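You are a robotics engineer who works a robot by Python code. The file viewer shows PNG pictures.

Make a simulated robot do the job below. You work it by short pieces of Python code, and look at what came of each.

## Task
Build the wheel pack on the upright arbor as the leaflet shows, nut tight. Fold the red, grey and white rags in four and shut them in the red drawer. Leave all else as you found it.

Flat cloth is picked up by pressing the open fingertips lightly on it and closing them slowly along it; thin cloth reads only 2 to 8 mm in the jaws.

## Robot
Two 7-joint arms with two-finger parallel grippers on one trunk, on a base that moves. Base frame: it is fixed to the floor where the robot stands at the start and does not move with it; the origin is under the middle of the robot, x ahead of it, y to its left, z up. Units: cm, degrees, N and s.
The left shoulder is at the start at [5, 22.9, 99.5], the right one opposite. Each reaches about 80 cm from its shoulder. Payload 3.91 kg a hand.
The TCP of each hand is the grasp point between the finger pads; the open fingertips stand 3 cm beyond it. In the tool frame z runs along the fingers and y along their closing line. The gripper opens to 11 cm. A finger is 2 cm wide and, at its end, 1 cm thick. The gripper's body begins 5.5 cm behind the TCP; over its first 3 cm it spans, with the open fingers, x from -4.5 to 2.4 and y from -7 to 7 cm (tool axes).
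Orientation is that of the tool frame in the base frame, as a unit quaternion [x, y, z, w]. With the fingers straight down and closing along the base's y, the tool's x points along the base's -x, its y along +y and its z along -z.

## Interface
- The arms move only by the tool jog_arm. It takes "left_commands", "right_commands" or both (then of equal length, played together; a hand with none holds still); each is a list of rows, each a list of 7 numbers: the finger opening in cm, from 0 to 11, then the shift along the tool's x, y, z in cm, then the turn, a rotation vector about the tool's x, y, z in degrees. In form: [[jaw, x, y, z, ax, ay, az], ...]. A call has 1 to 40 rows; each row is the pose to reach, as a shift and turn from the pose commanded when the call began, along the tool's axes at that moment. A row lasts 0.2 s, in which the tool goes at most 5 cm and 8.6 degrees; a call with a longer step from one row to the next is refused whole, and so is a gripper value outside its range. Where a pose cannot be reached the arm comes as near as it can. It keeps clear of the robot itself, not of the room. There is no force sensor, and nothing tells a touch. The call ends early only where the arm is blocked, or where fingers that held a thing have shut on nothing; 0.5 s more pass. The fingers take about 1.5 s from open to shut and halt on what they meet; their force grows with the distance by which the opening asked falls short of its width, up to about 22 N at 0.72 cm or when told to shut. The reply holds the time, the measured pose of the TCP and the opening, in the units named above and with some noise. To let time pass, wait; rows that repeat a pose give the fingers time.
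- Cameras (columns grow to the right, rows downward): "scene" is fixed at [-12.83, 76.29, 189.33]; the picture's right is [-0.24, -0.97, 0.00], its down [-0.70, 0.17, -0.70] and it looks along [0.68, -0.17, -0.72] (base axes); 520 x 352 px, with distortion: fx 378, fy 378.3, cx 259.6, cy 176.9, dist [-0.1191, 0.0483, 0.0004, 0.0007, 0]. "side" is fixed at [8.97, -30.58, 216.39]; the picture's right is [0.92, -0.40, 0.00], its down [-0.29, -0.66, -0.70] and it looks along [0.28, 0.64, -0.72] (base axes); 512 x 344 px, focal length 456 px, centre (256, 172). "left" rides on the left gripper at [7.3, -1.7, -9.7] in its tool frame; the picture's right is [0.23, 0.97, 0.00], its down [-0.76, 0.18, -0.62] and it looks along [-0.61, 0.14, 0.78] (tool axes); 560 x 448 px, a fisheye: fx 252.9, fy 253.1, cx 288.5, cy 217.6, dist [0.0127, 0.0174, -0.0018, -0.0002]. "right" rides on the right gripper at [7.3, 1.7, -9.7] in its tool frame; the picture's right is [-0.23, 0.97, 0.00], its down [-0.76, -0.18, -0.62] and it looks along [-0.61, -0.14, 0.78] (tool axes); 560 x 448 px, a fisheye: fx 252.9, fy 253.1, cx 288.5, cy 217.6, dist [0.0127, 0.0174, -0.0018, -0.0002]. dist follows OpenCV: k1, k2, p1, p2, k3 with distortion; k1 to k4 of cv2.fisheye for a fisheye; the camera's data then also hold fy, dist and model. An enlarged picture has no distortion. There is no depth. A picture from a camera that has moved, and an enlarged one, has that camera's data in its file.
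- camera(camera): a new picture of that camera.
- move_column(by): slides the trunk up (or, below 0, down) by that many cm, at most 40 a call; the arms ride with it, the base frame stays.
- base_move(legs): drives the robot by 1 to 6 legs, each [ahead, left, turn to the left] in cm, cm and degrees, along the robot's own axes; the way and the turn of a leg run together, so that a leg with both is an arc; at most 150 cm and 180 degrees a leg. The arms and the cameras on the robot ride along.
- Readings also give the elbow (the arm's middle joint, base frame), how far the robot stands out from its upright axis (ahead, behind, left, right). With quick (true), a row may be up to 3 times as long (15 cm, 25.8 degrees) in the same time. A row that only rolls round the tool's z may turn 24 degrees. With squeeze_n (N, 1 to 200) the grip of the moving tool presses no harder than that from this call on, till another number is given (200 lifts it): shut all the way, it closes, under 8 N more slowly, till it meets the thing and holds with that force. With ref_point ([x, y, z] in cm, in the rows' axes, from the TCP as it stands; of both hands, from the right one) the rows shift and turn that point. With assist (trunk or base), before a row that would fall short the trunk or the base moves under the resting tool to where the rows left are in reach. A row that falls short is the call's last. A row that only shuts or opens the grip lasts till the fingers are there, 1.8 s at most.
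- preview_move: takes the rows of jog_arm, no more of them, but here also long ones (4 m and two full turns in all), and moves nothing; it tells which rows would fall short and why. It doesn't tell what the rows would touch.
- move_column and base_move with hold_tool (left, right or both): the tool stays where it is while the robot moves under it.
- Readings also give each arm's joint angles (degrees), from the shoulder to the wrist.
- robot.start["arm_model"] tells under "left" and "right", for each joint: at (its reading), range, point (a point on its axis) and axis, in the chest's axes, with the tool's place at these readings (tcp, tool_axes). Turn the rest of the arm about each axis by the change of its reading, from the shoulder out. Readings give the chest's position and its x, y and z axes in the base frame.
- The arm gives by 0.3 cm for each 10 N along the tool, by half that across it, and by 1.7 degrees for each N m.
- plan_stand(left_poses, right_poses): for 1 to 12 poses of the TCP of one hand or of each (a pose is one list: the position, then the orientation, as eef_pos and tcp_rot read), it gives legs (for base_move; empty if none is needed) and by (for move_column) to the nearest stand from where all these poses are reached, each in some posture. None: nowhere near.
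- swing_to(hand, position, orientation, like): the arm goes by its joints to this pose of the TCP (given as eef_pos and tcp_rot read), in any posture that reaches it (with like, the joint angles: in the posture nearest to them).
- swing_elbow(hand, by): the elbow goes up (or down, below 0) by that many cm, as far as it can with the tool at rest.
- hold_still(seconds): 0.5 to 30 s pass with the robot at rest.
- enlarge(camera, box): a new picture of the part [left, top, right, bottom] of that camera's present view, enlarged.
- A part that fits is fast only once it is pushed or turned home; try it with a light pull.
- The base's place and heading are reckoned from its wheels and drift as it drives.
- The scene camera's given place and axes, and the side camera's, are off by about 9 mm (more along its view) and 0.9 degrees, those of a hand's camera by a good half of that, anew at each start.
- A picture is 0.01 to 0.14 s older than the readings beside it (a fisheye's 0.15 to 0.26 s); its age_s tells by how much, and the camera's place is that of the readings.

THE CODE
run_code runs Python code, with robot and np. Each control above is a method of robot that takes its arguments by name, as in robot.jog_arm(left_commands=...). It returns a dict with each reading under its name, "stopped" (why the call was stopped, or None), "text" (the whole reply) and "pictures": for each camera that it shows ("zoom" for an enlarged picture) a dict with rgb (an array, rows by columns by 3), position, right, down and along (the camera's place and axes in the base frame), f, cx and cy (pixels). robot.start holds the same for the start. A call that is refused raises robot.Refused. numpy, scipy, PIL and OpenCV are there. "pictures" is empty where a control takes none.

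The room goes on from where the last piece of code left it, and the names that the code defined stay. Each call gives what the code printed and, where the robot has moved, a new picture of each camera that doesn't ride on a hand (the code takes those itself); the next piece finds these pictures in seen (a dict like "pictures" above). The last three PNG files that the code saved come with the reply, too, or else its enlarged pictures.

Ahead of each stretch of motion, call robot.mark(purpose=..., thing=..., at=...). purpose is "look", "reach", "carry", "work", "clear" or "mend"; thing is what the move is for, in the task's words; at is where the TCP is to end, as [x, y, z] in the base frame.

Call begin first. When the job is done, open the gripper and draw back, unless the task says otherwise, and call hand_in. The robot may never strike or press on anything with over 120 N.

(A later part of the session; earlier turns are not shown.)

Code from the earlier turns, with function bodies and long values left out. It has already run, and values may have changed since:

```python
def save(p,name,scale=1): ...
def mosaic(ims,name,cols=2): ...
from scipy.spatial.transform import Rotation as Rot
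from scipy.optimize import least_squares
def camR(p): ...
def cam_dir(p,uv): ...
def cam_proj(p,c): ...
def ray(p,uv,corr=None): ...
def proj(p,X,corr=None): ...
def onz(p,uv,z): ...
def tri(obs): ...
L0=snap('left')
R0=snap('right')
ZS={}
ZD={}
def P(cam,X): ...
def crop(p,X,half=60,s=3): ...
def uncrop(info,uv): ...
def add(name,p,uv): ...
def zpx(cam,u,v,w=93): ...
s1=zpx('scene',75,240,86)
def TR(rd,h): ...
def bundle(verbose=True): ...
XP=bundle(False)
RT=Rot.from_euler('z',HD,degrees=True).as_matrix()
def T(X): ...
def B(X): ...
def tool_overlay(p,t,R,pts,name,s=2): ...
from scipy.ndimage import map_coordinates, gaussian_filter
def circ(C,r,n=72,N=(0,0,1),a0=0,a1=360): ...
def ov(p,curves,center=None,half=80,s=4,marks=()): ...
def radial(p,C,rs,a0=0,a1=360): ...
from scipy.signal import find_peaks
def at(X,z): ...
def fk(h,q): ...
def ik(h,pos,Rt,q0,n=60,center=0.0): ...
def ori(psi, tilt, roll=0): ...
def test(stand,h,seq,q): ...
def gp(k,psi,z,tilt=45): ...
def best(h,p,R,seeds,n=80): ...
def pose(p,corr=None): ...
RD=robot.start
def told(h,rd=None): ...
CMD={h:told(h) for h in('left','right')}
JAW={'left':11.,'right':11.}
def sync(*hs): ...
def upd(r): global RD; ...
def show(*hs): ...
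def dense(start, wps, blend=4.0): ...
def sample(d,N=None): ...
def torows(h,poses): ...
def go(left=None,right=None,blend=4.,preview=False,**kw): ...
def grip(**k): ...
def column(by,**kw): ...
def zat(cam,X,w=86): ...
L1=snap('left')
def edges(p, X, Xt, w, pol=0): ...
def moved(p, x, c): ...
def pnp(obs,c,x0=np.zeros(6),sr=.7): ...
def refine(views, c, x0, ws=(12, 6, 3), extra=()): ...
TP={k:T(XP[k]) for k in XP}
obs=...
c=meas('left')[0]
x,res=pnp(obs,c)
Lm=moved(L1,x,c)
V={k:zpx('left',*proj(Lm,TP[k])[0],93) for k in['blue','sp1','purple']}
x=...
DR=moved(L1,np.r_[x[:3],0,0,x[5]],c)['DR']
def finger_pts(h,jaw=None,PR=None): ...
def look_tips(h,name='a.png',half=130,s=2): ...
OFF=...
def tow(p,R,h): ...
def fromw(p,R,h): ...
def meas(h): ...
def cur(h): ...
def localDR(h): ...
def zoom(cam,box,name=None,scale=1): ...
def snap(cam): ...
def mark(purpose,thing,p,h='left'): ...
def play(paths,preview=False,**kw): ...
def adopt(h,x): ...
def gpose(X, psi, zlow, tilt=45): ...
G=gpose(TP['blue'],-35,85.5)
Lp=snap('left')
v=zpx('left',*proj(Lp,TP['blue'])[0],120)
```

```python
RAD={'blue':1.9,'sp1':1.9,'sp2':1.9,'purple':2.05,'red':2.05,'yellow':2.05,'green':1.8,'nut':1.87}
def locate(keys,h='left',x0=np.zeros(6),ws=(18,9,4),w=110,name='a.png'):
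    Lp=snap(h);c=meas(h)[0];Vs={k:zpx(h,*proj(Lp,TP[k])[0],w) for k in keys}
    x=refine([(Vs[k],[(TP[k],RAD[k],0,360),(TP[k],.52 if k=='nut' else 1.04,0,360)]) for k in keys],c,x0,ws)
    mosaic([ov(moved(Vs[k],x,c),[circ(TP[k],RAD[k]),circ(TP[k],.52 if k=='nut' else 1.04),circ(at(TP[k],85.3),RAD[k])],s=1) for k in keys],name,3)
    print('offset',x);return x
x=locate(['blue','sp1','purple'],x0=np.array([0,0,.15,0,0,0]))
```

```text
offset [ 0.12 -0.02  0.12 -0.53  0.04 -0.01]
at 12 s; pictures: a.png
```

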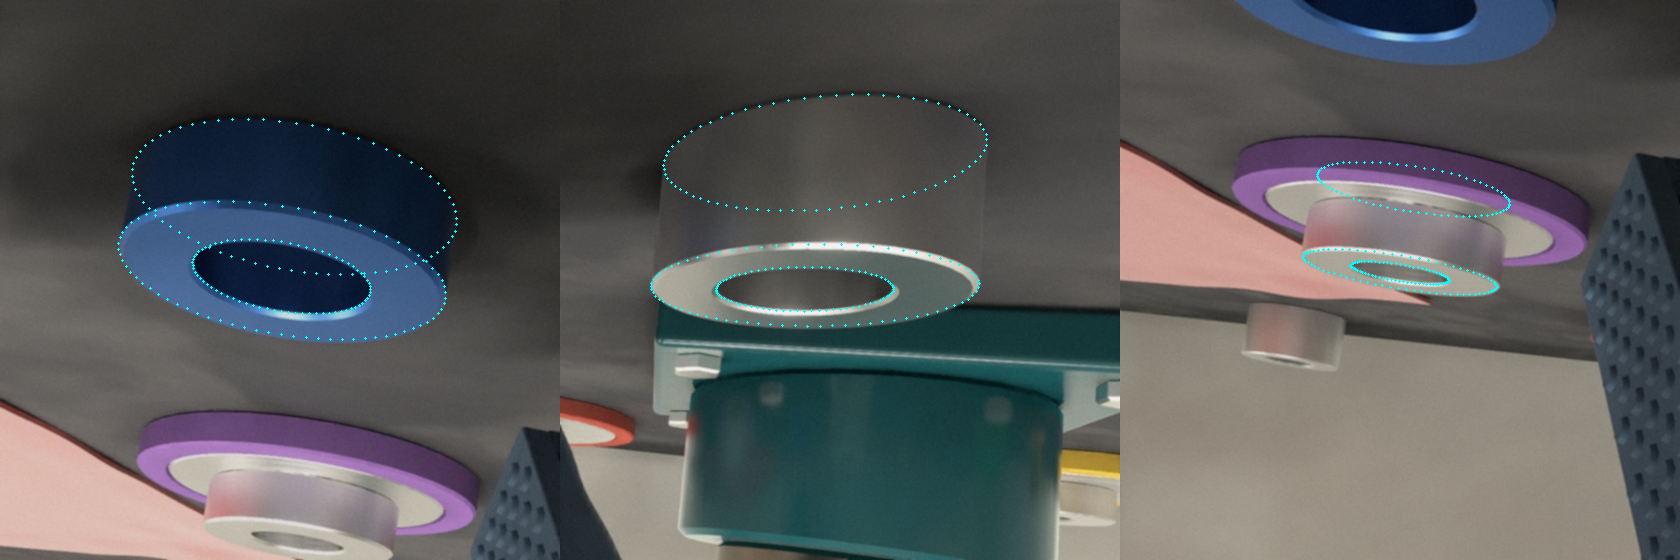

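```python
adopt('left',np.r_[x[:3],0,0,0])
G=gpose(TP['blue'],-35,85.4)
go(left=[(G[0],G[1],5.0,1.0)])
grip(left=0)
def boxpts(x,y,z,n=7):
    g=np.array(np.meshgrid(np.linspace(*x,n),np.linspace(*y,n*2),np.linspace(*z,n))).reshape(3,-1).T
    on=(np.isclose(g[:,0],x[0])|np.isclose(g[:,0],x[1])).astype(int)+(np.isclose(g[:,1],y[0])|np.isclose(g[:,1],y[1]))+(np.isclose(g[:,2],z[0])|np.isclose(g[:,2],z[1]))
    return g[on>=2]
def body(h='left'):
    s=-1 if h=='left' else 1
    a=np.linspace(0,2*np.pi,16,endpoint=False);ring=lambda r,z:np.c_[r*np.cos(a),r*np.sin(a),np.full(16,z)]
    return np.r_[boxpts((-2.4,2.4),(-6,6),(-10.5,-5.5)),boxpts((-4.5,-2.4),(-1.7,1.7),(-10,-6.5),4),ring(3.8,-11),ring(3.8,-13.5),ring(4.2,-17),ring(4.8,-19),ring(4,-22),boxpts((6.2,9.8),(s*1.9-1.7,s*1.9+1.7),(-12.4,-8.8),3)]
p,R=meas('left');X=p-R[:,2]*8
mosaic([ov(zat(c_,X,110),[p+body()@R.T],X,170,2) for c_ in('scene','side')],'a.png')
for nm,pic,uv in[('shelf',s1,(257,340))]:
    o,d=ray(pic,uv);d=d[0];t=((TP['shNL'][:2]-o[:2])@d[:2])/(d[:2]@d[:2]);print(nm,o+t*d)
def shelfgap(p,R,h='left'):
    Q=p+body(h)@R.T;lo=np.array([73.2,-11.8,121.]);hi=np.array([99,85,123.1])
    return np.linalg.norm(np.maximum(np.maximum(lo-Q,Q-hi),0),axis=1).min()
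A=TP['arbor'].copy()
for psi in(-60,-45,-35,-25,-15,0,30,45): print(psi,shelfgap(*gpose(A,psi,107.2)).round(1),shelfgap(*gpose(A,psi,108.2)).round(1),shelfgap(*gpose(A,psi,104.7)).round(1))
v=zpx('left',293,182,130);save(v,'b.png')
```

```text
left t=12.6 at [61.16 29.78 88.25] off [0.07 0.06 0.02] rot off [0.33 0.11 0.03] jaw 5.02 q [ 61.  69. -75. 135.  47. -52.  40.] elbow [ 35.  64. 102.]
left t=13.3 at [61.07 29.68 88.22] off [-0.01 -0.03 -0.01] rot off [ 0.21 -0.11  0.03] jaw 3.62 q [ 61.  69. -75. 135.  47. -52.  41.] elbow [ 35.  64. 102.]
shelf [ 73.49  84.29 121.4 ]
-60 0.0 0.0 0.6
-45 0.8 0.2 3.0
-35 1.3 0.7 3.4
-25 1.8 1.1 3.7
-15 2.2 1.6 4.0
0 2.6 1.9 4.4
30 1.6 0.9 3.5
45 0.8 0.2 3.0
at 13 s; pictures: scene, side, a.png, b.png
```

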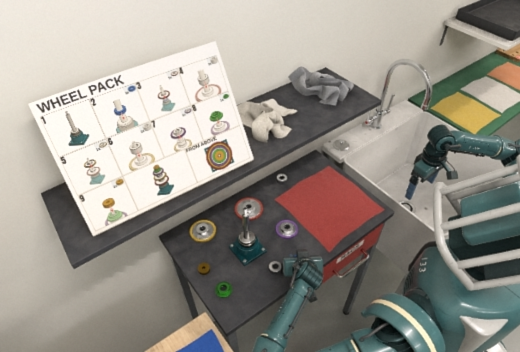

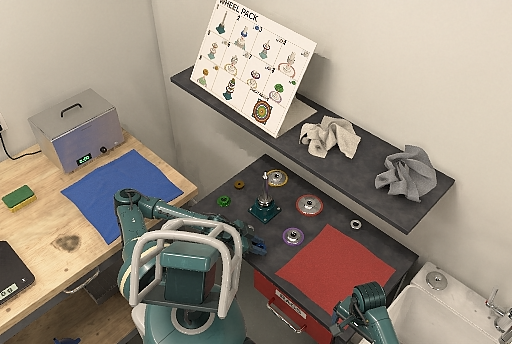

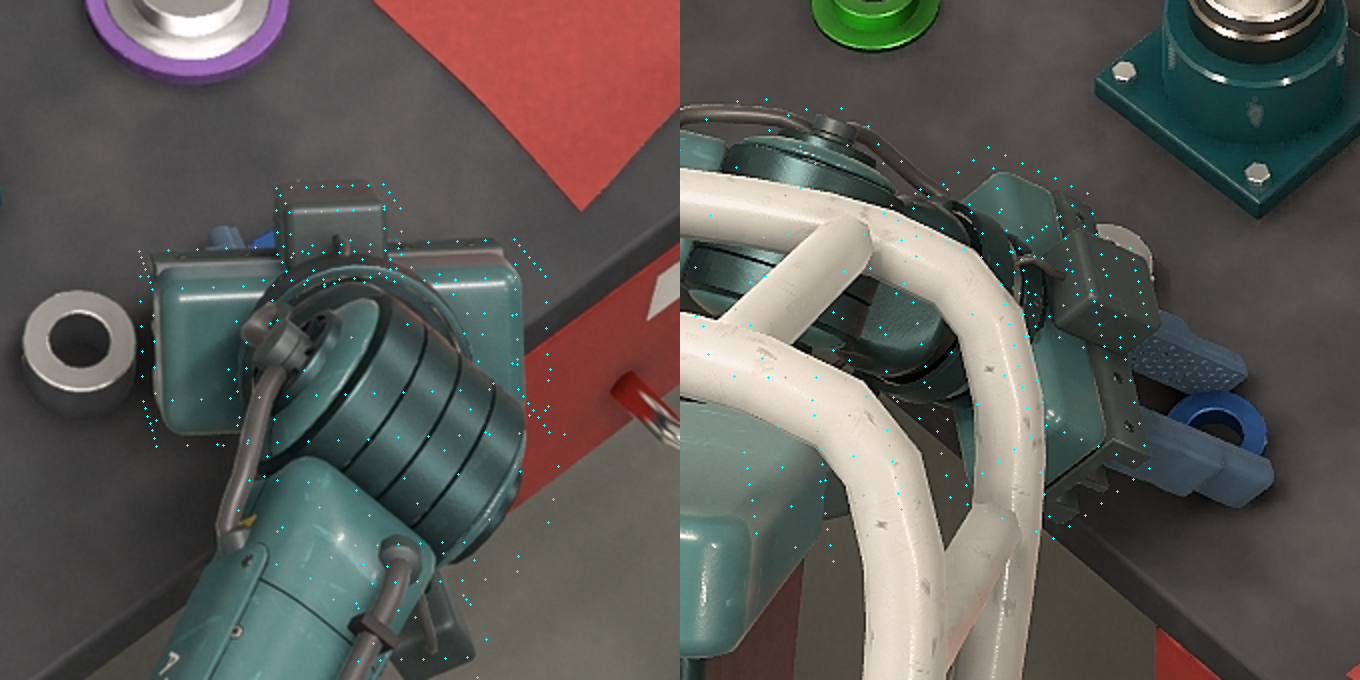

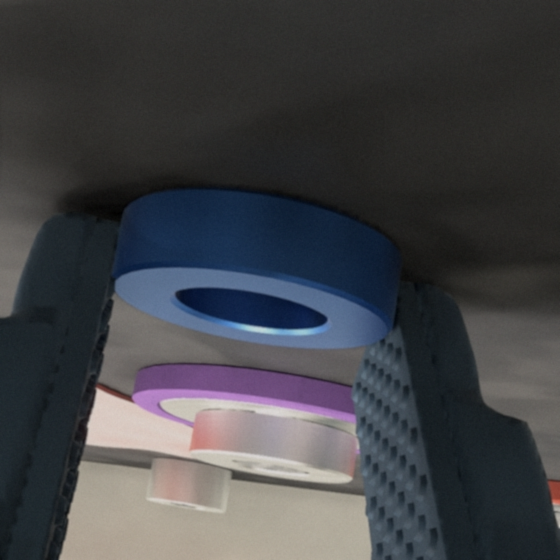

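```python
def fitpart(views,C0,circs,ws=(10,5,3),tilt=True,N0=(0,0,1)):
    # circs: [(dz,r,a0,a1)] about the part's axis; returns its centre and axis
    x=np.r_[C0,N0[0],N0[1]]
    def mod(x,dz,r,a0,a1):
        N=np.array([x[3],x[4],1.]);N/=np.linalg.norm(N);return circ(x[:3]+dz*N,r,50,N,a0,a1)
    for w in ws:
        E=[]
        for p in views:
            for c in circs:
                e,n,ok=edges(p,mod(x,*c),mod(x,c[0],c[1],c[2]+1,c[3]+1),w);E.append((p,c,e,n,ok))
        f=lambda x:np.r_[np.concatenate([(((proj(p,mod(x,*c))-e)*n).sum(1))[ok] for p,c,e,n,ok in E]),x[3:]*(10 if tilt else 1e4)]
        x=least_squares(f,x,loss='soft_l1',f_scale=.7).x
    N=np.array([x[3],x[4],1.]);N/=np.linalg.norm(N)
    return x[:3],N,[mod(x,*c) for c in circs]
C,N,cv=fitpart([v],TP['blue'],[(0,1.89,0,360),(0,1.05,0,360),(-.88,1.89,75,215)]);print(C,N*57.3,TP['blue'])
im0=ov(v,cv,s=1)
p,R=meas('left');HELD=(R.T@(C-p),R.T@N);print(HELD)
def over(psi,ztop,X=None,tilt=45):
    R=ori(psi,tilt);return at(A if X is None else X,ztop)-R@HELD[0],R
H=over(-25,107.9)
mark('carry','blue ring',over(-25,93.5)[0])
p,R=cur('left')
go(left=[(p+[0,0,6],None,None,3),(H[0]+[-6,0.5,0.3],H[1],None,4),(H[0],H[1],None,1.8)],blend=3)
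def views(X,w=130,half=70):
    a=zat('left',X,w);b=zat('side',X);c=zat('scene',X);return a,b,c
va,vb,vc=views(at(A,106.5))
p,R=meas('left');Ch=p+R@HELD[0]
cv=[circ(Ch,1.9),circ(Ch,1.04),circ(Ch-[0,0,.9],1.9),circ(A,.45,24),circ(at(A,103.8),1,36)]
mosaic([im0,ov(va,cv,s=1),ov(vb,cv,A,70,4),ov(vc,cv,A,70,4)],'a.png')
```

```text
[62.18 28.93 86.26] [-0.52 -0.5  57.3 ] [62.24 28.91 86.19]
(array([0.44, 0.01, 2.33]), array([-0.7 , -0.01, -0.71]))
left t=16.5 at [ 74.06  40.31 109.87] off [-0.26  0.43  0.01] rot off [-0.06  0.11 -0.17] jaw 3.62 q [ 88.  60. -60. 100.  82. -75.  15.] elbow [ 40.  62. 108.]
at 16 s; pictures: scene, side, a.png
```

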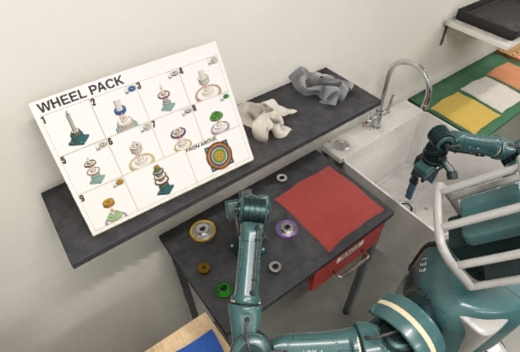

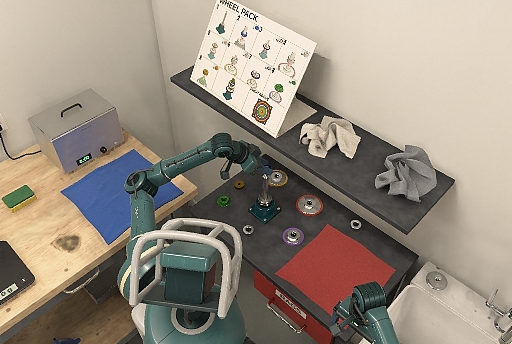

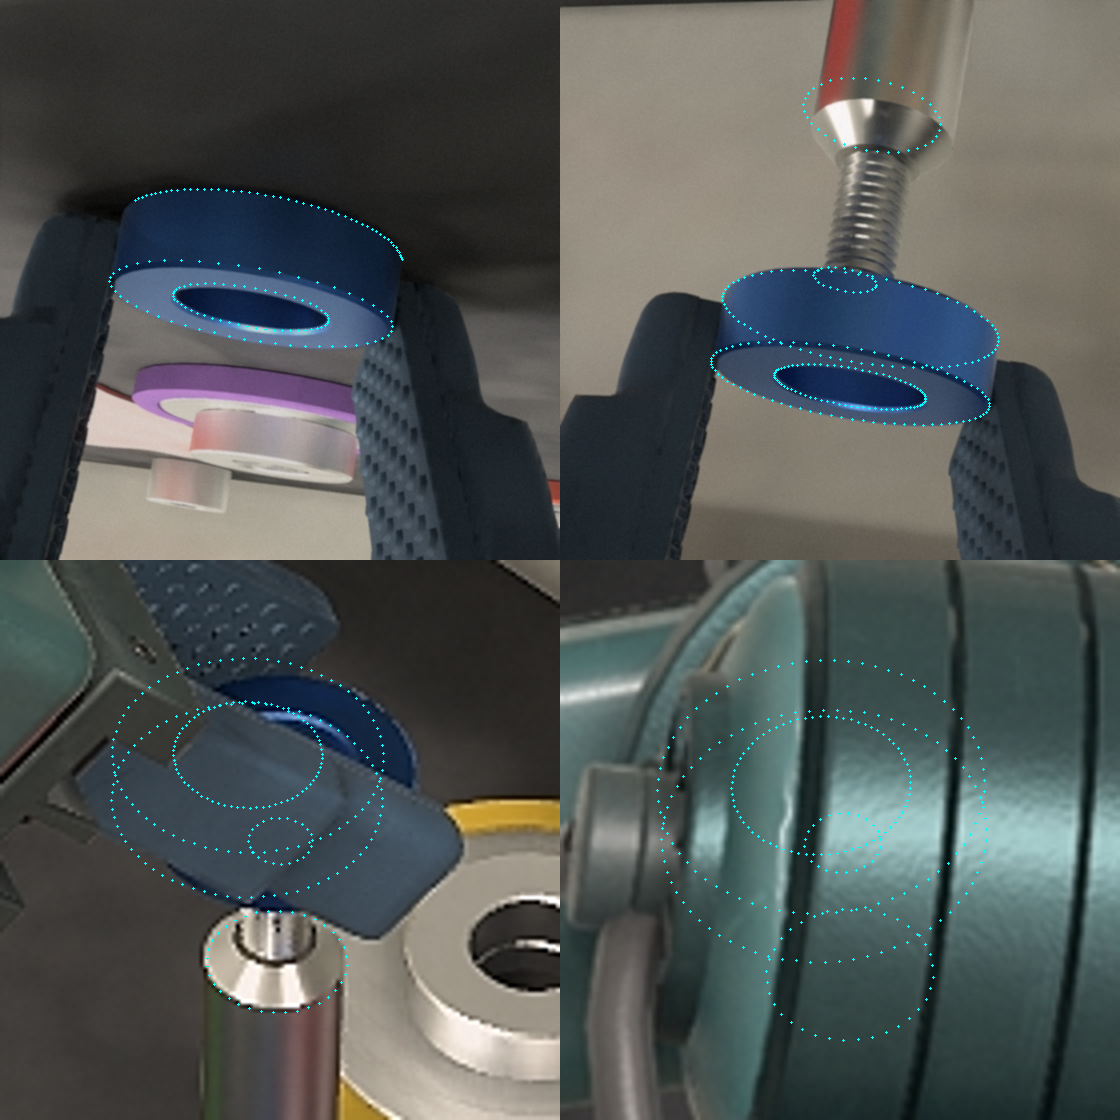

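```python
r=robot.preview_move(left_commands=[[0,0,0,0,0,0,0]]);print([k for k in r])
print('t',RD['time'],RD['chest position'],RD['chest axes'],RD['robot x, y, heading'])
# tool pose from a hand picture's camera data
def cam_in_tool(p,rd,h):
    t,R=TR(rd,h);return R.T@(p['position']-t),R.T@camR(p)
CIT={'left':cam_in_tool(L0,robot.start,'left'),'right':cam_in_tool(R0,robot.start,'right')};print(CIT['left'][0],CIT['right'][0])
def told_pic(p):
    c,Rc=CIT[p['cam']];R=camR(p)@Rc.T;return T(p['position']-R@c),RT.T@R
for i in range(3):
    s_=snap('left');print(tow(*told_pic(s_),'left')[0],cur('left')[0],s_['age_s'])
va,vb,vc=views(at(A,106.5))
p,R=tow(*told_pic(va),'left');Ch=p+R@HELD[0]
cv=[circ(Ch,1.9),circ(Ch,1.04),circ(Ch-[0,0,.9],1.9),circ(A,.45,24),circ(at(A,103.8),1,36)]
mosaic([ov(va,cv,s=1),ov(vb,cv,A,70,4)],'a.png')
```

```text
['stopped', 'text', 'every row is in reach', 'pictures']
t 16.5 [12.2, 19.13, 108.01] [[0.9172, 0.3985, 0.0], [-0.3985, 0.9172, 0.0], [-0.0001, 0.0, 1.0]] [12.02, 19.22, 23.6]
[ 7.3  -1.79 -9.69] [ 7.37  1.78 -9.75]
[ 74.07  40.31 109.87] [ 74.32  39.88 109.86] 0.231
[ 74.07  40.31 109.87] [ 74.32  39.88 109.86] 0.231
[ 74.07  40.31 109.87] [ 74.32  39.88 109.86] 0.231
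at 16 s; pictures: scene, side, a.png
```

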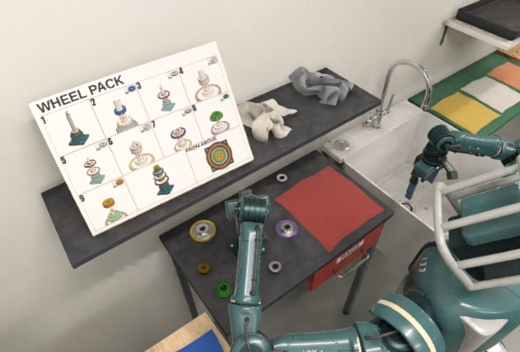

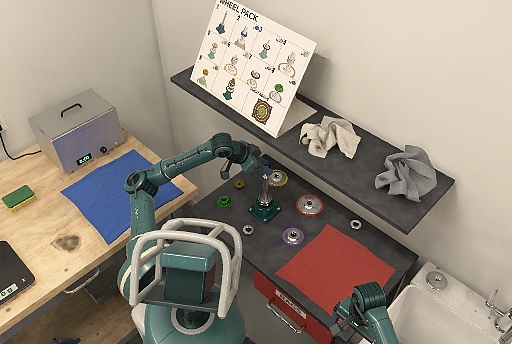

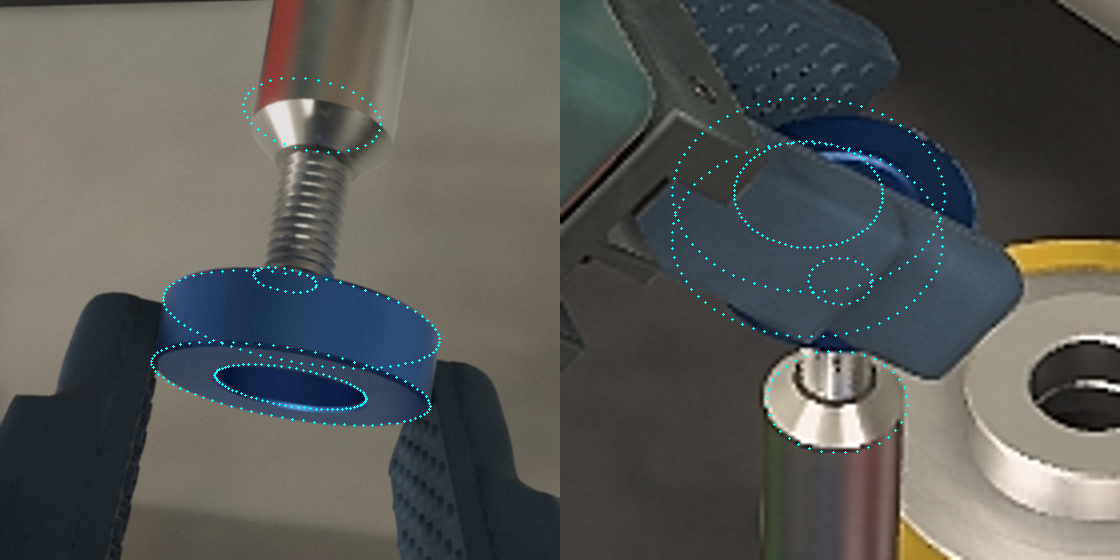

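```python
def settle(t=.6,*hs):
    upd(robot.hold_still(seconds=t));show(*(hs or('left',)))
settle(.8)
va,vb,vc=views(at(A,106.5))
p,R=meas('left');Ch=p+R@HELD[0]
cv=[circ(Ch,1.9),circ(Ch,1.04),circ(Ch-[0,0,.9],1.9),circ(A,.45,24),circ(at(A,103.8),1,36)]
mosaic([ov(va,cv,s=1),ov(vb,cv,A,70,4)],'a.png');print(Ch,A)
```

```text
left t=17.3 at [ 74.05  40.31 109.87] off [-0.27  0.43  0.01] rot off [-0.06  0.11 -0.17] jaw 3.62 q [ 88.  60. -60. 100.  82. -75.  15.] elbow [ 40.  62. 108.]
[ 75.26  39.75 107.91] [ 75.53  39.32 106.28]
at 17 s; pictures: scene, side, a.png
```

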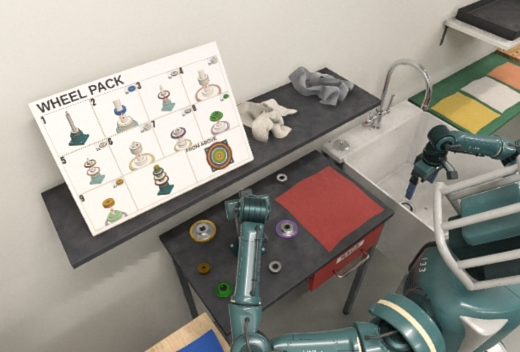

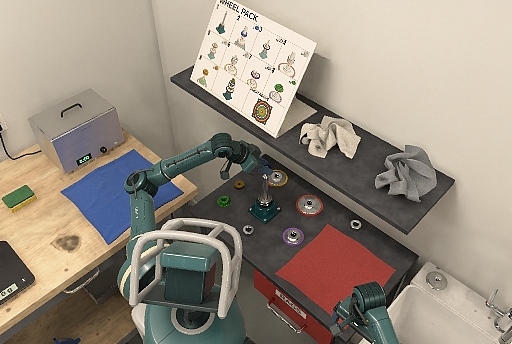

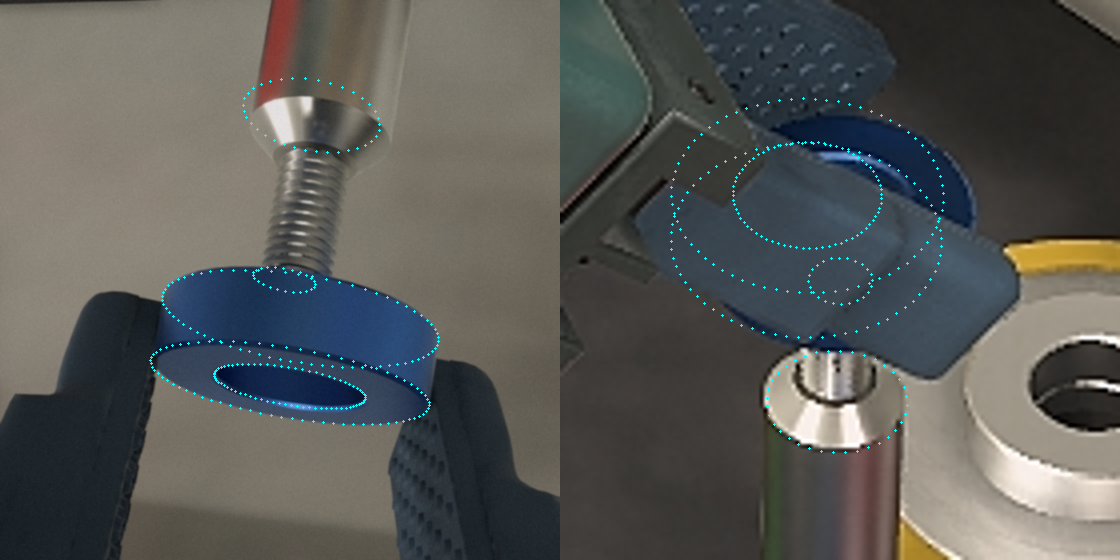

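```python
cw={h:cur(h) for h in OFF}
anchor=np.array([60.65,29.96,95.07]);OFF['left']['t']=anchor+OFF['left']['t']-OFF['left']['R']@anchor
OFF['right']['t']=np.array([.3,0,.5])
def tow(p,R,h): return OFF[h]['R']@p+OFF[h]['t'],OFF[h]['R']@R
def fromw(p,R,h): return OFF[h]['R'].T@(np.array(p,float)-OFF[h]['t']),OFF[h]['R'].T@R
def localDR(h): return {'R':OFF[h]['R'].copy(),'t':OFF[h]['t'].copy()} if h in OFF else None
def adopt(h,x):
    c=meas(h)[0];x=np.r_[x,np.zeros(6-len(x))];Rx=Rot.from_rotvec(np.radians(x[3:])).as_matrix()
    OFF[h]={'R':Rx@OFF[h]['R'],'t':Rx@(OFF[h]['t']-c)+c+x[:3]}
def mark(purpose,thing,p,h='left'): robot.mark(purpose=purpose,thing=thing,at=[float(round(x,1)) for x in B(fromw(p,np.eye(3),h)[0])])
CMD['left']=fromw(*cw['left'],'left');show('left')
def arborcv(): return [circ(A,.45,24),circ(at(A,104.22),.55,24),circ(at(A,103.8),1,36)]
def check(r=1.9,hgt=.9,rb=1.04,z=106,name='a.png'):
    va=zat('left',at(A,z),130);vb=zat('side',at(A,z))
    p,R=meas('left');Ch=p+R@HELD[0];N=R@HELD[1]
    cv=[circ(Ch,r,N=N),circ(Ch,rb,N=N),circ(Ch-N*hgt,r,N=N)]+arborcv()
    mosaic([ov(va,cv,at(A,z),200,2),ov(vb,cv,at(A,z),80,5)],name);print('part - arbor',Ch-A,'lean',N[:2]*57.3);return va,vb
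va,vb=check()
```

```text
left t=17.3 at [ 74.36  39.94 109.87] off [0.04 0.06 0.01] rot off [-0.06  0.11 -0.17] jaw 3.62 q [ 88.  60. -60. 100.  82. -75.  15.] elbow [ 40.  62. 108.]
part - arbor [0.04 0.05 1.63] lean [-0.24 -0.3 ]
at 17 s; pictures: a.png
```

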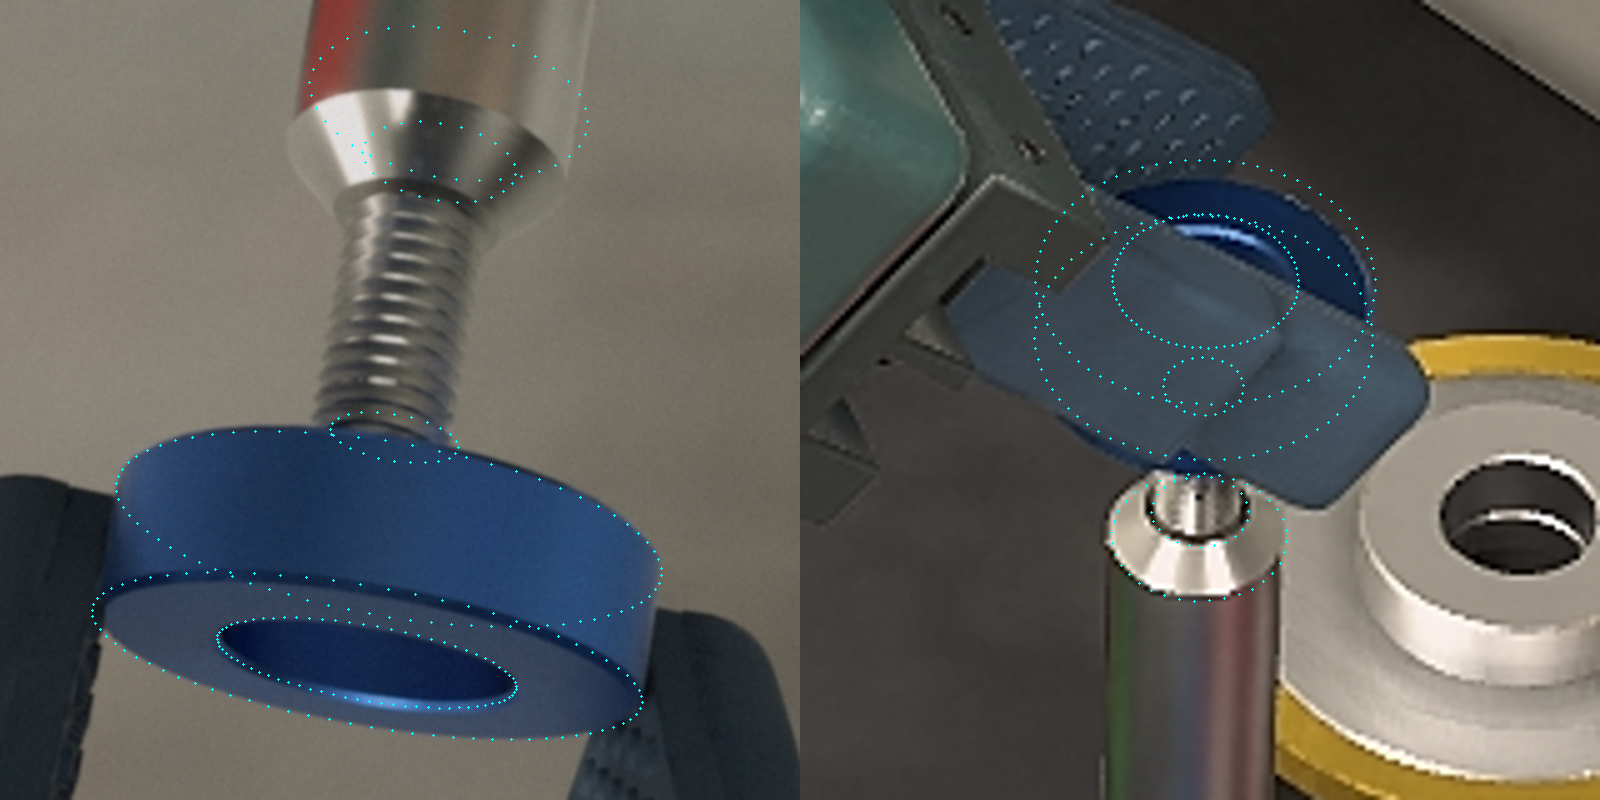

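```python
adopt('left',[.074,.065,-.42])
a=over(-25,105.6);b=over(-25,103.6);c=over(-25,96.0)
a=(a[0]-[.03,.04,0],a[1]);b=(b[0]-[.03,.04,0],b[1])
go(left=[(*a,None,1.0),(*b,None,.6)],blend=.5)
va,vb=check(z=103)
```

```text
left t=18.9 at [ 74.29  39.85 105.55] off [ 0.    0.01 -0.01] rot off [-0.06  0.11 -0.17] jaw 3.62 q [ 84.  63. -63. 104.  80. -69.  17.] elbow [ 39.  63. 107.]
part - arbor [-0.03 -0.03 -2.69] lean [-0.24 -0.3 ]
at 19 s; pictures: scene, side, a.png
```

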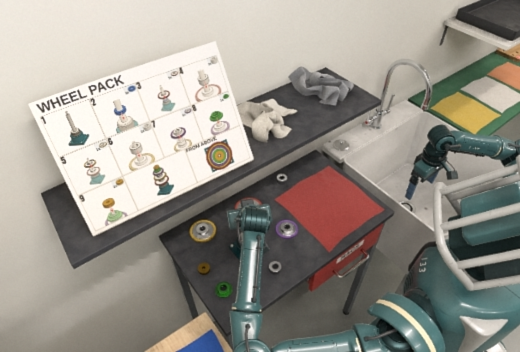

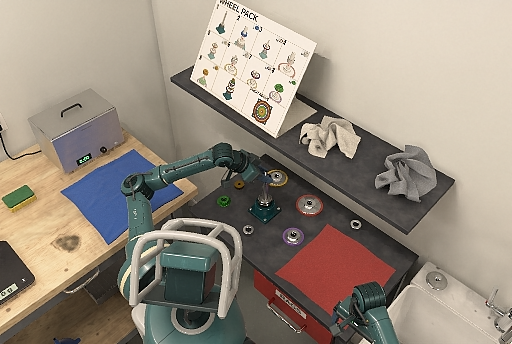

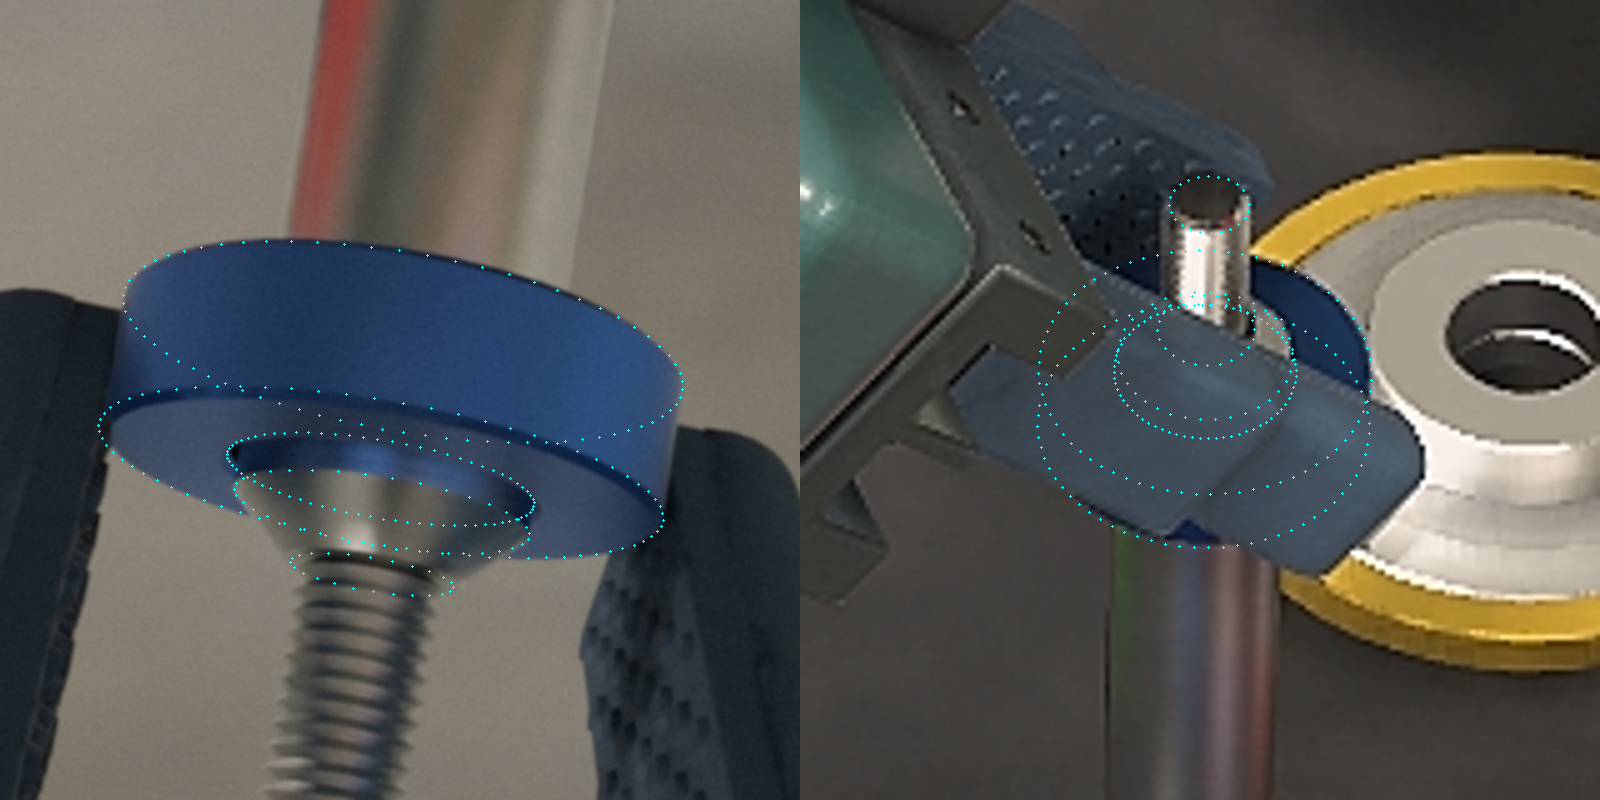

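```python
go(left=[(*over(-25,94.2),None,2.2),(*over(-25,93.3),None,.6)],blend=.3)
def arborcv(): return [circ(A,.45,24),circ(at(A,104.22),.55,24),circ(at(A,103.8),1,36),circ(at(A,92.55),2.4)]
va,vb=check(z=93)
```

```text
left t=20.5 at [74.29 39.93 95.44] off [-0.03  0.05  0.18] rot off [ 0.32 -0.18 -0.1 ] jaw 3.62 q [ 72.  66. -66. 108.  72. -56.  19.] elbow [ 37.  64. 104.]
part - arbor [ -0.02   0.06 -12.8 ] lean [-0.53 -0.68]
at 21 s; pictures: scene, side, a.png
```

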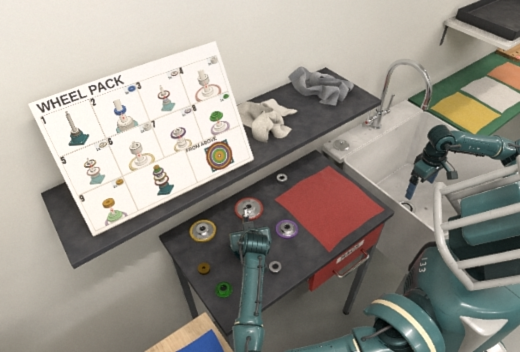

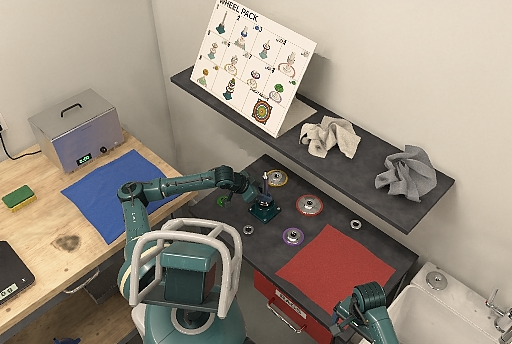

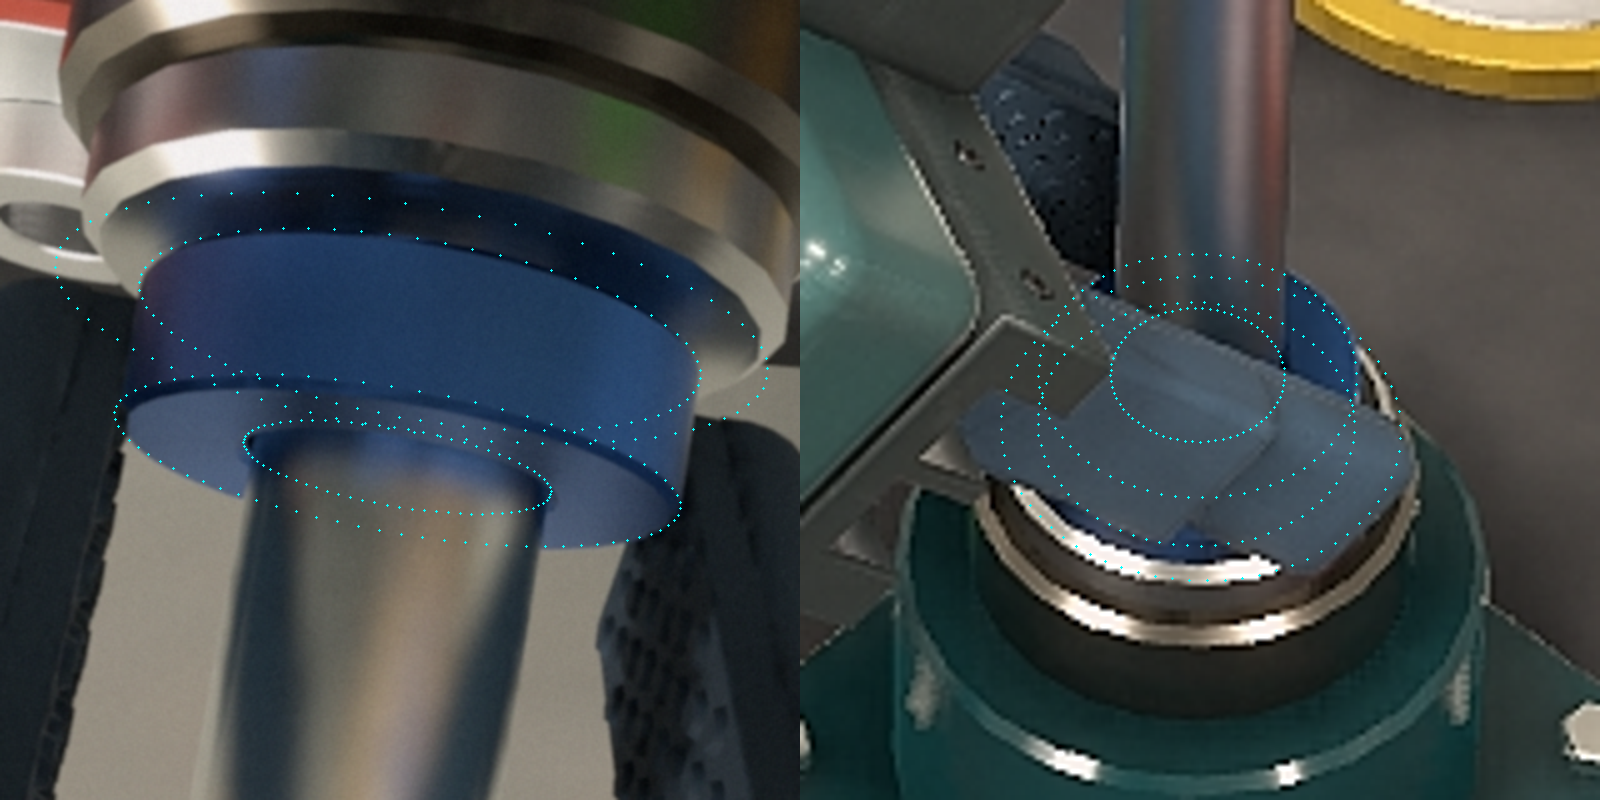

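```python
def fingers(j): 
    return np.r_[boxpts((-1,1),(j/2,j/2+1.4),(-5.5,3),3),boxpts((-1,1),(-j/2-1.4,-j/2),(-5.5,3),3)]
CYL=[(A,1,85,106.3),(A,3.6,85,91),(A,2.7,85,92.6)]
def cylgap(Q,cyl=None):
    g=99
    for C,r,z0,z1 in (cyl or CYL):
        dr=np.hypot(Q[:,0]-C[0],Q[:,1]-C[1])-r;dz=np.maximum(z0-Q[:,2],Q[:,2]-z1)
        g=min(g,np.where((dr<0)&(dz<0),np.maximum(dr,dz),np.hypot(np.maximum(dr,0),np.maximum(dz,0))).min())
    return g
def boxgap(Q,lo=(73.2,-11.8,121.4),hi=(99,85,123.1)): return np.linalg.norm(np.maximum(np.maximum(np.array(lo)-Q,Q-np.array(hi)),0),axis=1).min()
def chest():
    return T(RD['chest position']),RT.T@np.array(RD['chest axes']).T
def vet(h,wps,blend=4.,held=None,verbose=False):
    ps=sample(dense((*cur(h),JAW[h]),wps,blend));q=np.array(RD[h+'_joint angles']);o,Rc=chest();out=[]
    for p,R,j in ps:
        pt,Rt=fromw(p,R,h);q,e,P=ik(h,Rc.T@(pt-o),Rc.T@Rt,q,25)
        W=np.array([tow(o+Rc@x,np.eye(3),h)[0] for x in P[[3,5]]]);fa=np.linspace(W[0],W[1],12)
        Q=p+body(h)@R.T;F=p+fingers(max(j,3.6) if held else j)@R.T
        hg=cylgap(circ(p+R@HELD[0]-[0,0,held[1]],held[0],24)) if held else 99
        out.append([boxgap(Q),cylgap(Q),cylgap(F),hg,boxgap(fa)-4.5,cylgap(fa)-4.5,Q[:,2].min()-85.3,-e])
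        if verbose: print(p,np.array(out[-1]),q.round())
    print(len(ps),'rows; least gaps: hand-shelf, hand-arbor, fingers-arbor, part-arbor, arm-shelf, arm-arbor, hand-table, ik',np.min(out,0),'end q',q.round())
    return np.min(out,0)
SEAT={'blue':93.48}
def fwd(psi): return np.array([np.cos(np.radians(psi)),np.sin(np.radians(psi)),0])
p,R=cur('left');G=gpose(TP['red'],12,86.15)
path=[(p-5.5*fwd(-25)+[0,0,1],None,6.5,2.5),([69,28,96.5],ori(0,45),7,4),(G[0]+[0,0,4]-3*fwd(12),G[1],7,4),(G[0]+[0,0,1.6],None,7,2)]
g=vet('left',path,3)
```

```text
14 rows; least gaps: hand-shelf, hand-arbor, fingers-arbor, part-arbor, arm-shelf, arm-arbor, hand-table, ik [10.08  2.81 -0.33 99.   10.57  5.03  4.57 -0.02] end q [ 76.  24. -75.  73.  36. -73.  63.]
at 21 s; pictures: none, as the robot has not moved
```

```python
mark('clear','blue ring',path[0][0])
grip(left=5.4)
mark('reach','red wheel',G[0])
go(left=path,blend=3)
x=locate(['red'],ws=(30,14,5))
save(zat('side',at(A,92)),'b.png')
```

```text
left t=21.7 at [74.31 39.94 95.23] off [-0.01  0.06 -0.03] rot off [-0.06  0.11 -0.17] jaw 5.42 q [ 71.  66. -66. 107.  72. -55.  18.] elbow [ 37.  64. 104.]
left t=24.9 at [87.48 28.78 90.54] off [-0.01  0.01 -0.04] rot off [0.08 0.28 0.22] jaw 6.91 q [ 76.  24. -74.  73.  36. -73.  63.] elbow [ 52.  47. 102.]
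offset [-0.1   0.04 -0.    0.76  0.14 -0.08]
at 25 s; pictures: scene, side, a.png, b.png
```

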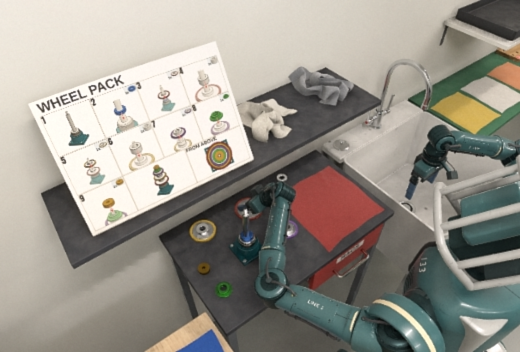

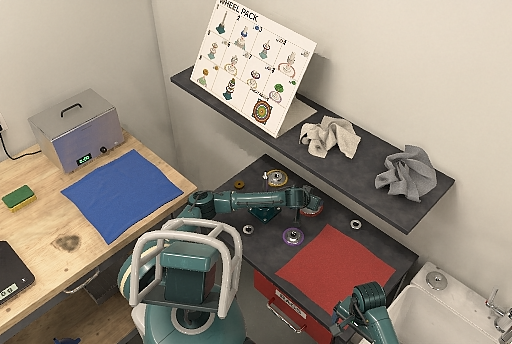

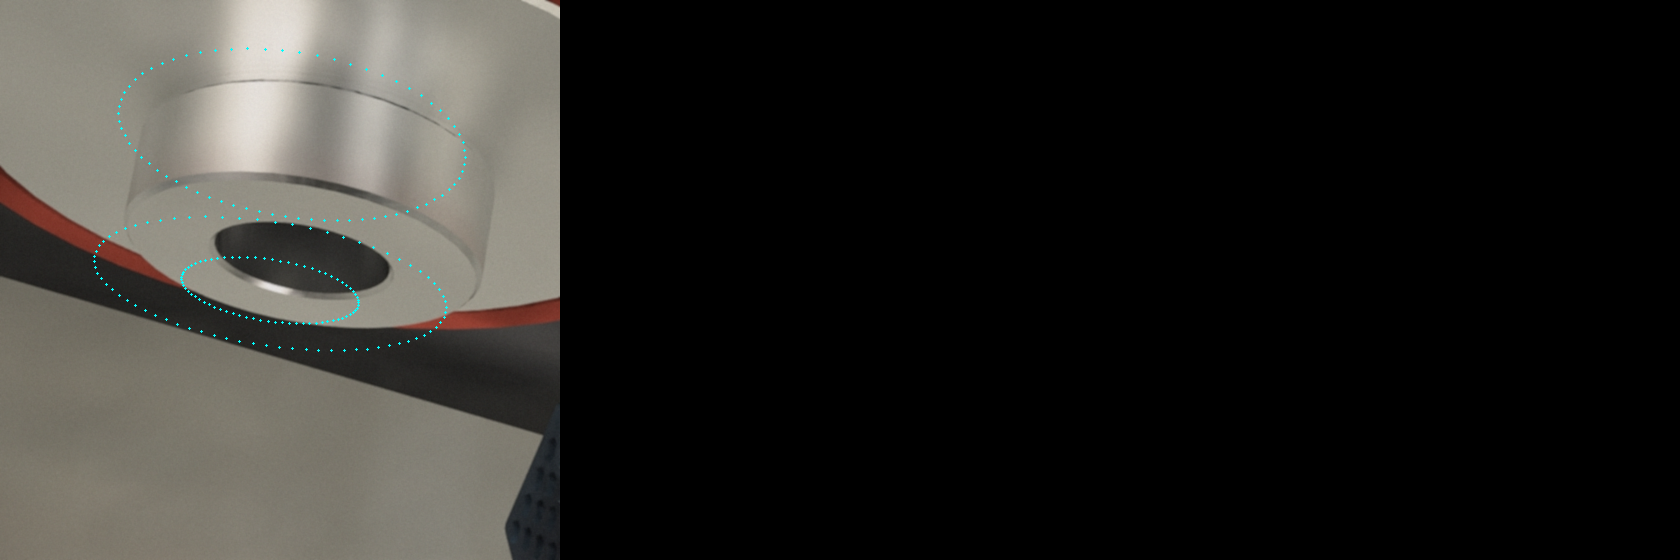

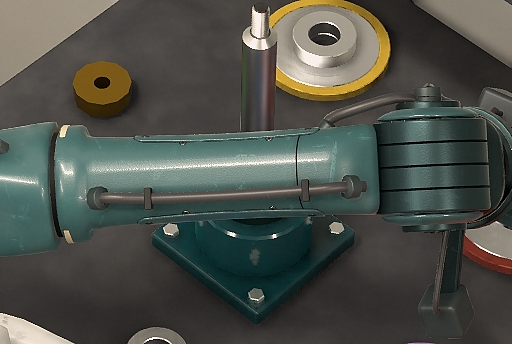

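```python
rs=np.arange(2.5,5.8,.02)
for k in['red','yellow','purple','green']:
    for z in(85.9,86.0,86.1):
        o=[]
        for p_ in(ZS[k],ZD[k]):
            g=radial(p_,at(TP[k],z if k!='green' else z-.4),rs);i,_=find_peaks(g,prominence=2);o.append([(float(round(rs[j],2)),round(g[j])) for j in i])
        print(k,z,o)
def edgescore(p,curves):
    if 'gm' not in p:
        g=gaussian_filter(p['rgb'].astype(float),(2,2,0));p['gm']=np.sqrt(np.sqrt((np.gradient(g,axis=0)**2+np.gradient(g,axis=1)**2).sum(2)))
    uv=proj(p,np.concatenate(curves));return map_coordinates(p['gm'],[uv[:,1],uv[:,0]],order=1).mean()
def locate(k,h='left',w=130,name='a.png',rng=.9):
    Lp=snap(h);p0,R0=meas(h);v=zpx(h,*proj(Lp,TP[k])[0],w);rb=.52 if k=='nut' else 1.05
    cs=[circ(TP[k],RAD[k],40),circ(TP[k],rb,60)];o,Rc=pose(v)
    cand=[a*Rc[:,0]+b*Rc[:,1] for a in np.arange(-rng,rng,.04) for b in np.arange(-rng,rng,.04)]
    d=max(cand,key=lambda d:edgescore(v,[c+d for c in cs]))
    C,N,cv=fitpart([v],TP[k]+d,[(0,RAD[k],0,360),(0,rb,0,360)],ws=(7,4,3),tilt=False)
    save(ov(v,cv+finger_pts(h),s=1),name);print('seen at',C,'hand offset',TP[k]-C);return TP[k]-C
x=locate('red')
```

```text
red 85.9 [[(4.26, 21), (4.98, 16)], [(4.28, 20), (4.98, 17)]]
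red 86.0 [[(4.22, 19), (4.94, 13)], [(4.24, 20), (4.94, 11)]]
red 86.1 [[(4.2, 12), (4.9, 7)], [(4.32, 11), (4.9, 7)]]
yellow 85.9 [[(3.66, 16), (4.4, 29)], [(3.7, 13), (4.4, 18)]]
yellow 86.0 [[(3.64, 14), (3.74, 14), (4.36, 23)], [(3.76, 11), (4.36, 21)]]
yellow 86.1 [[(3.78, 11), (4.32, 11)], [(3.68, 9), (4.32, 10)]]
purple 85.9 [[(3.0, 16), (3.12, 11), (3.74, 21)], [(3.04, 13), (3.74, 22)]]
purple 86.0 [[(3.06, 14), (3.7, 16)], [(3.1, 16), (3.7, 14)]]
purple 86.1 [[(3.04, 11), (3.66, 7)], [(3.08, 10), (3.66, 5)]]
green 85.9 [[(2.58, 11)], []]
green 86.0 [[(2.58, 10)], [(2.56, 8)]]
green 86.1 [[(2.6, 11)], []]
seen at [88.91 29.25 86.68] hand offset [-0.04 -0.19  0.44]
at 25 s; pictures: a.png
```

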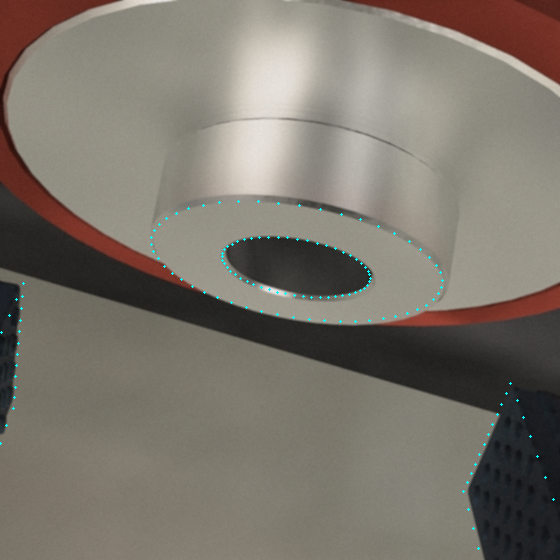

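```python
HGT={'blue':.9,'red':1.0,'yellow':1.0,'purple':1.0,'sp1':1.95,'sp2':1.95,'green':1.0,'nut':1.4}
def take(k,psi,zlow,x,jaw=5.3):
    global HELD
    G=gpose(TP[k]-x,psi,zlow-x[2]);go(left=[(G[0],G[1],jaw,1.0)]);grip(left=0)
    p,R=meas('left');v=zat('left',TP[k]-x,130);rb=.52 if k=='nut' else 1.05
    C,N,cv=fitpart([v],TP[k]-x,[(0,RAD[k],0,360),(0,rb,0,360)],ws=(7,4,3),tilt=False)
    HELD=(R.T@(C-p),R.T@np.array([0,0,1.]));print('held',HELD[0],'moved',C-(TP[k]-x));save(ov(v,cv,s=1),'a.png')
take('red',12,86.25,x)
p,R=cur('left');H=over(-25,108.9)
path=[(p+[-1,0,5],None,None,3),([72,27.5,103],ori(5,45),None,4),(H[0]+[-4,-5,.5],ori(-12,45),None,4),(H[0],H[1],None,2)]
vet('left',path,4,held=(5,1.8),verbose=True)
```

```text
left t=25.8 at [87.57 28.98 88.69] off [0.04 0.03 0.05] rot off [0.21 0.11 0.18] jaw 5.33 q [ 75.  24. -76.  72.  35. -71.  65.] elbow [ 51.  47. 101.]
left t=26.9 at [87.53 29.01 88.68] off [0.   0.06 0.04] rot off [0.36 0.1  0.12] jaw 4.13 q [ 75.  24. -76.  72.  35. -71.  65.] elbow [ 52.  47. 101.]
held [ 0.33 -0.01  2.44] moved [0.08 0.08 0.04]
[87.32 28.96 89.68] [13.34  4.    7.18  8.1  13.79  4.99  3.67 -0.01] [ 76.  25. -76.  73.  36. -72.  64.]
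[86.85 28.95 91.84] [11.18  4.78  7.77  7.72 11.63  5.14  5.83 -0.  ] [ 77.  26. -75.  75.  37. -74.  64.]
[85.47 28.85 94.15] [ 8.87  5.26  8.01  6.7   9.34  5.78  8.14 -0.  ] [ 79.  28. -74.  80.  38. -78.  64.]
[82.52 28.55 96.22] [ 7.51  4.82  7.54  5.16  7.87  7.58 10.22 -0.  ] [ 80.  31. -73.  89.  40. -82.  65.]
[79.34 28.24 98.27] [ 7.35  4.53  6.95  4.81  7.54  9.92 12.26 -0.  ] [ 81.  34. -72.  97.  42. -87.  67.]
[ 76.17  27.92 100.31] [ 8.19  5.15  7.22  5.45  8.38 12.48 14.31 -0.  ] [ 82.  36. -70. 105.  45. -91.  68.]
[ 73.33  27.97 102.46] [ 9.4   6.7   6.91  5.27  9.84 14.93 16.45 -0.  ] [ 84.  38. -68. 111.  48. -95.  69.]
[ 71.67  29.3  104.94] [ 8.22  7.66  5.86  4.29 10.77 16.74 18.93 -0.  ] [ 86.  43. -65. 115.  53. -95.  64.]
[ 70.98  31.7  107.71] [ 6.68  8.76  3.88  2.42 11.12 18.3  21.7  -0.  ] [ 87.  48. -61. 115.  60. -92.  56.]
[ 70.63  33.89 109.94] [ 5.21 10.15  2.9   0.64 11.32 19.66 23.93 -0.  ] [ 88.  52. -58. 114.  67. -89.  47.]
[ 70.95  35.38 110.81] [ 4.3  10.56  2.41  0.75 10.88 19.93 24.8  -0.  ] [ 88.  55. -56. 112.  70. -87.  40.]
[ 71.62  36.68 111.12] [ 3.51 10.34  2.09  1.07 10.04 19.67 25.11 -0.  ] [ 88.  56. -55. 109.  73. -85.  33.]
[ 72.61  38.   111.06] [ 2.74  9.78  1.93  1.92  8.79 19.01 25.05 -0.  ] [ 87.  58. -54. 106.  76. -82.  26.]
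[ 73.64  39.29 110.93] [ 2.    9.3   1.8   3.3   7.46 18.46 24.92 -0.  ] [ 86.  58. -54. 102.  79. -80.  19.]
[ 74.18  39.97 110.86] [ 1.55  9.1   1.9   4.08  6.75 18.26 24.85 -0.  ] [ 85.  58. -53. 100.  81. -79.  15.]
15 rows; least gaps: hand-shelf, hand-arbor, fingers-arbor, part-arbor, arm-shelf, arm-arbor, hand-table, ik [ 1.55  4.    1.8   0.64  6.75  4.99  3.67 -0.01] end q [ 85.  58. -53. 100.  81. -79.  15.]
at 27 s; pictures: scene, side, a.png
```

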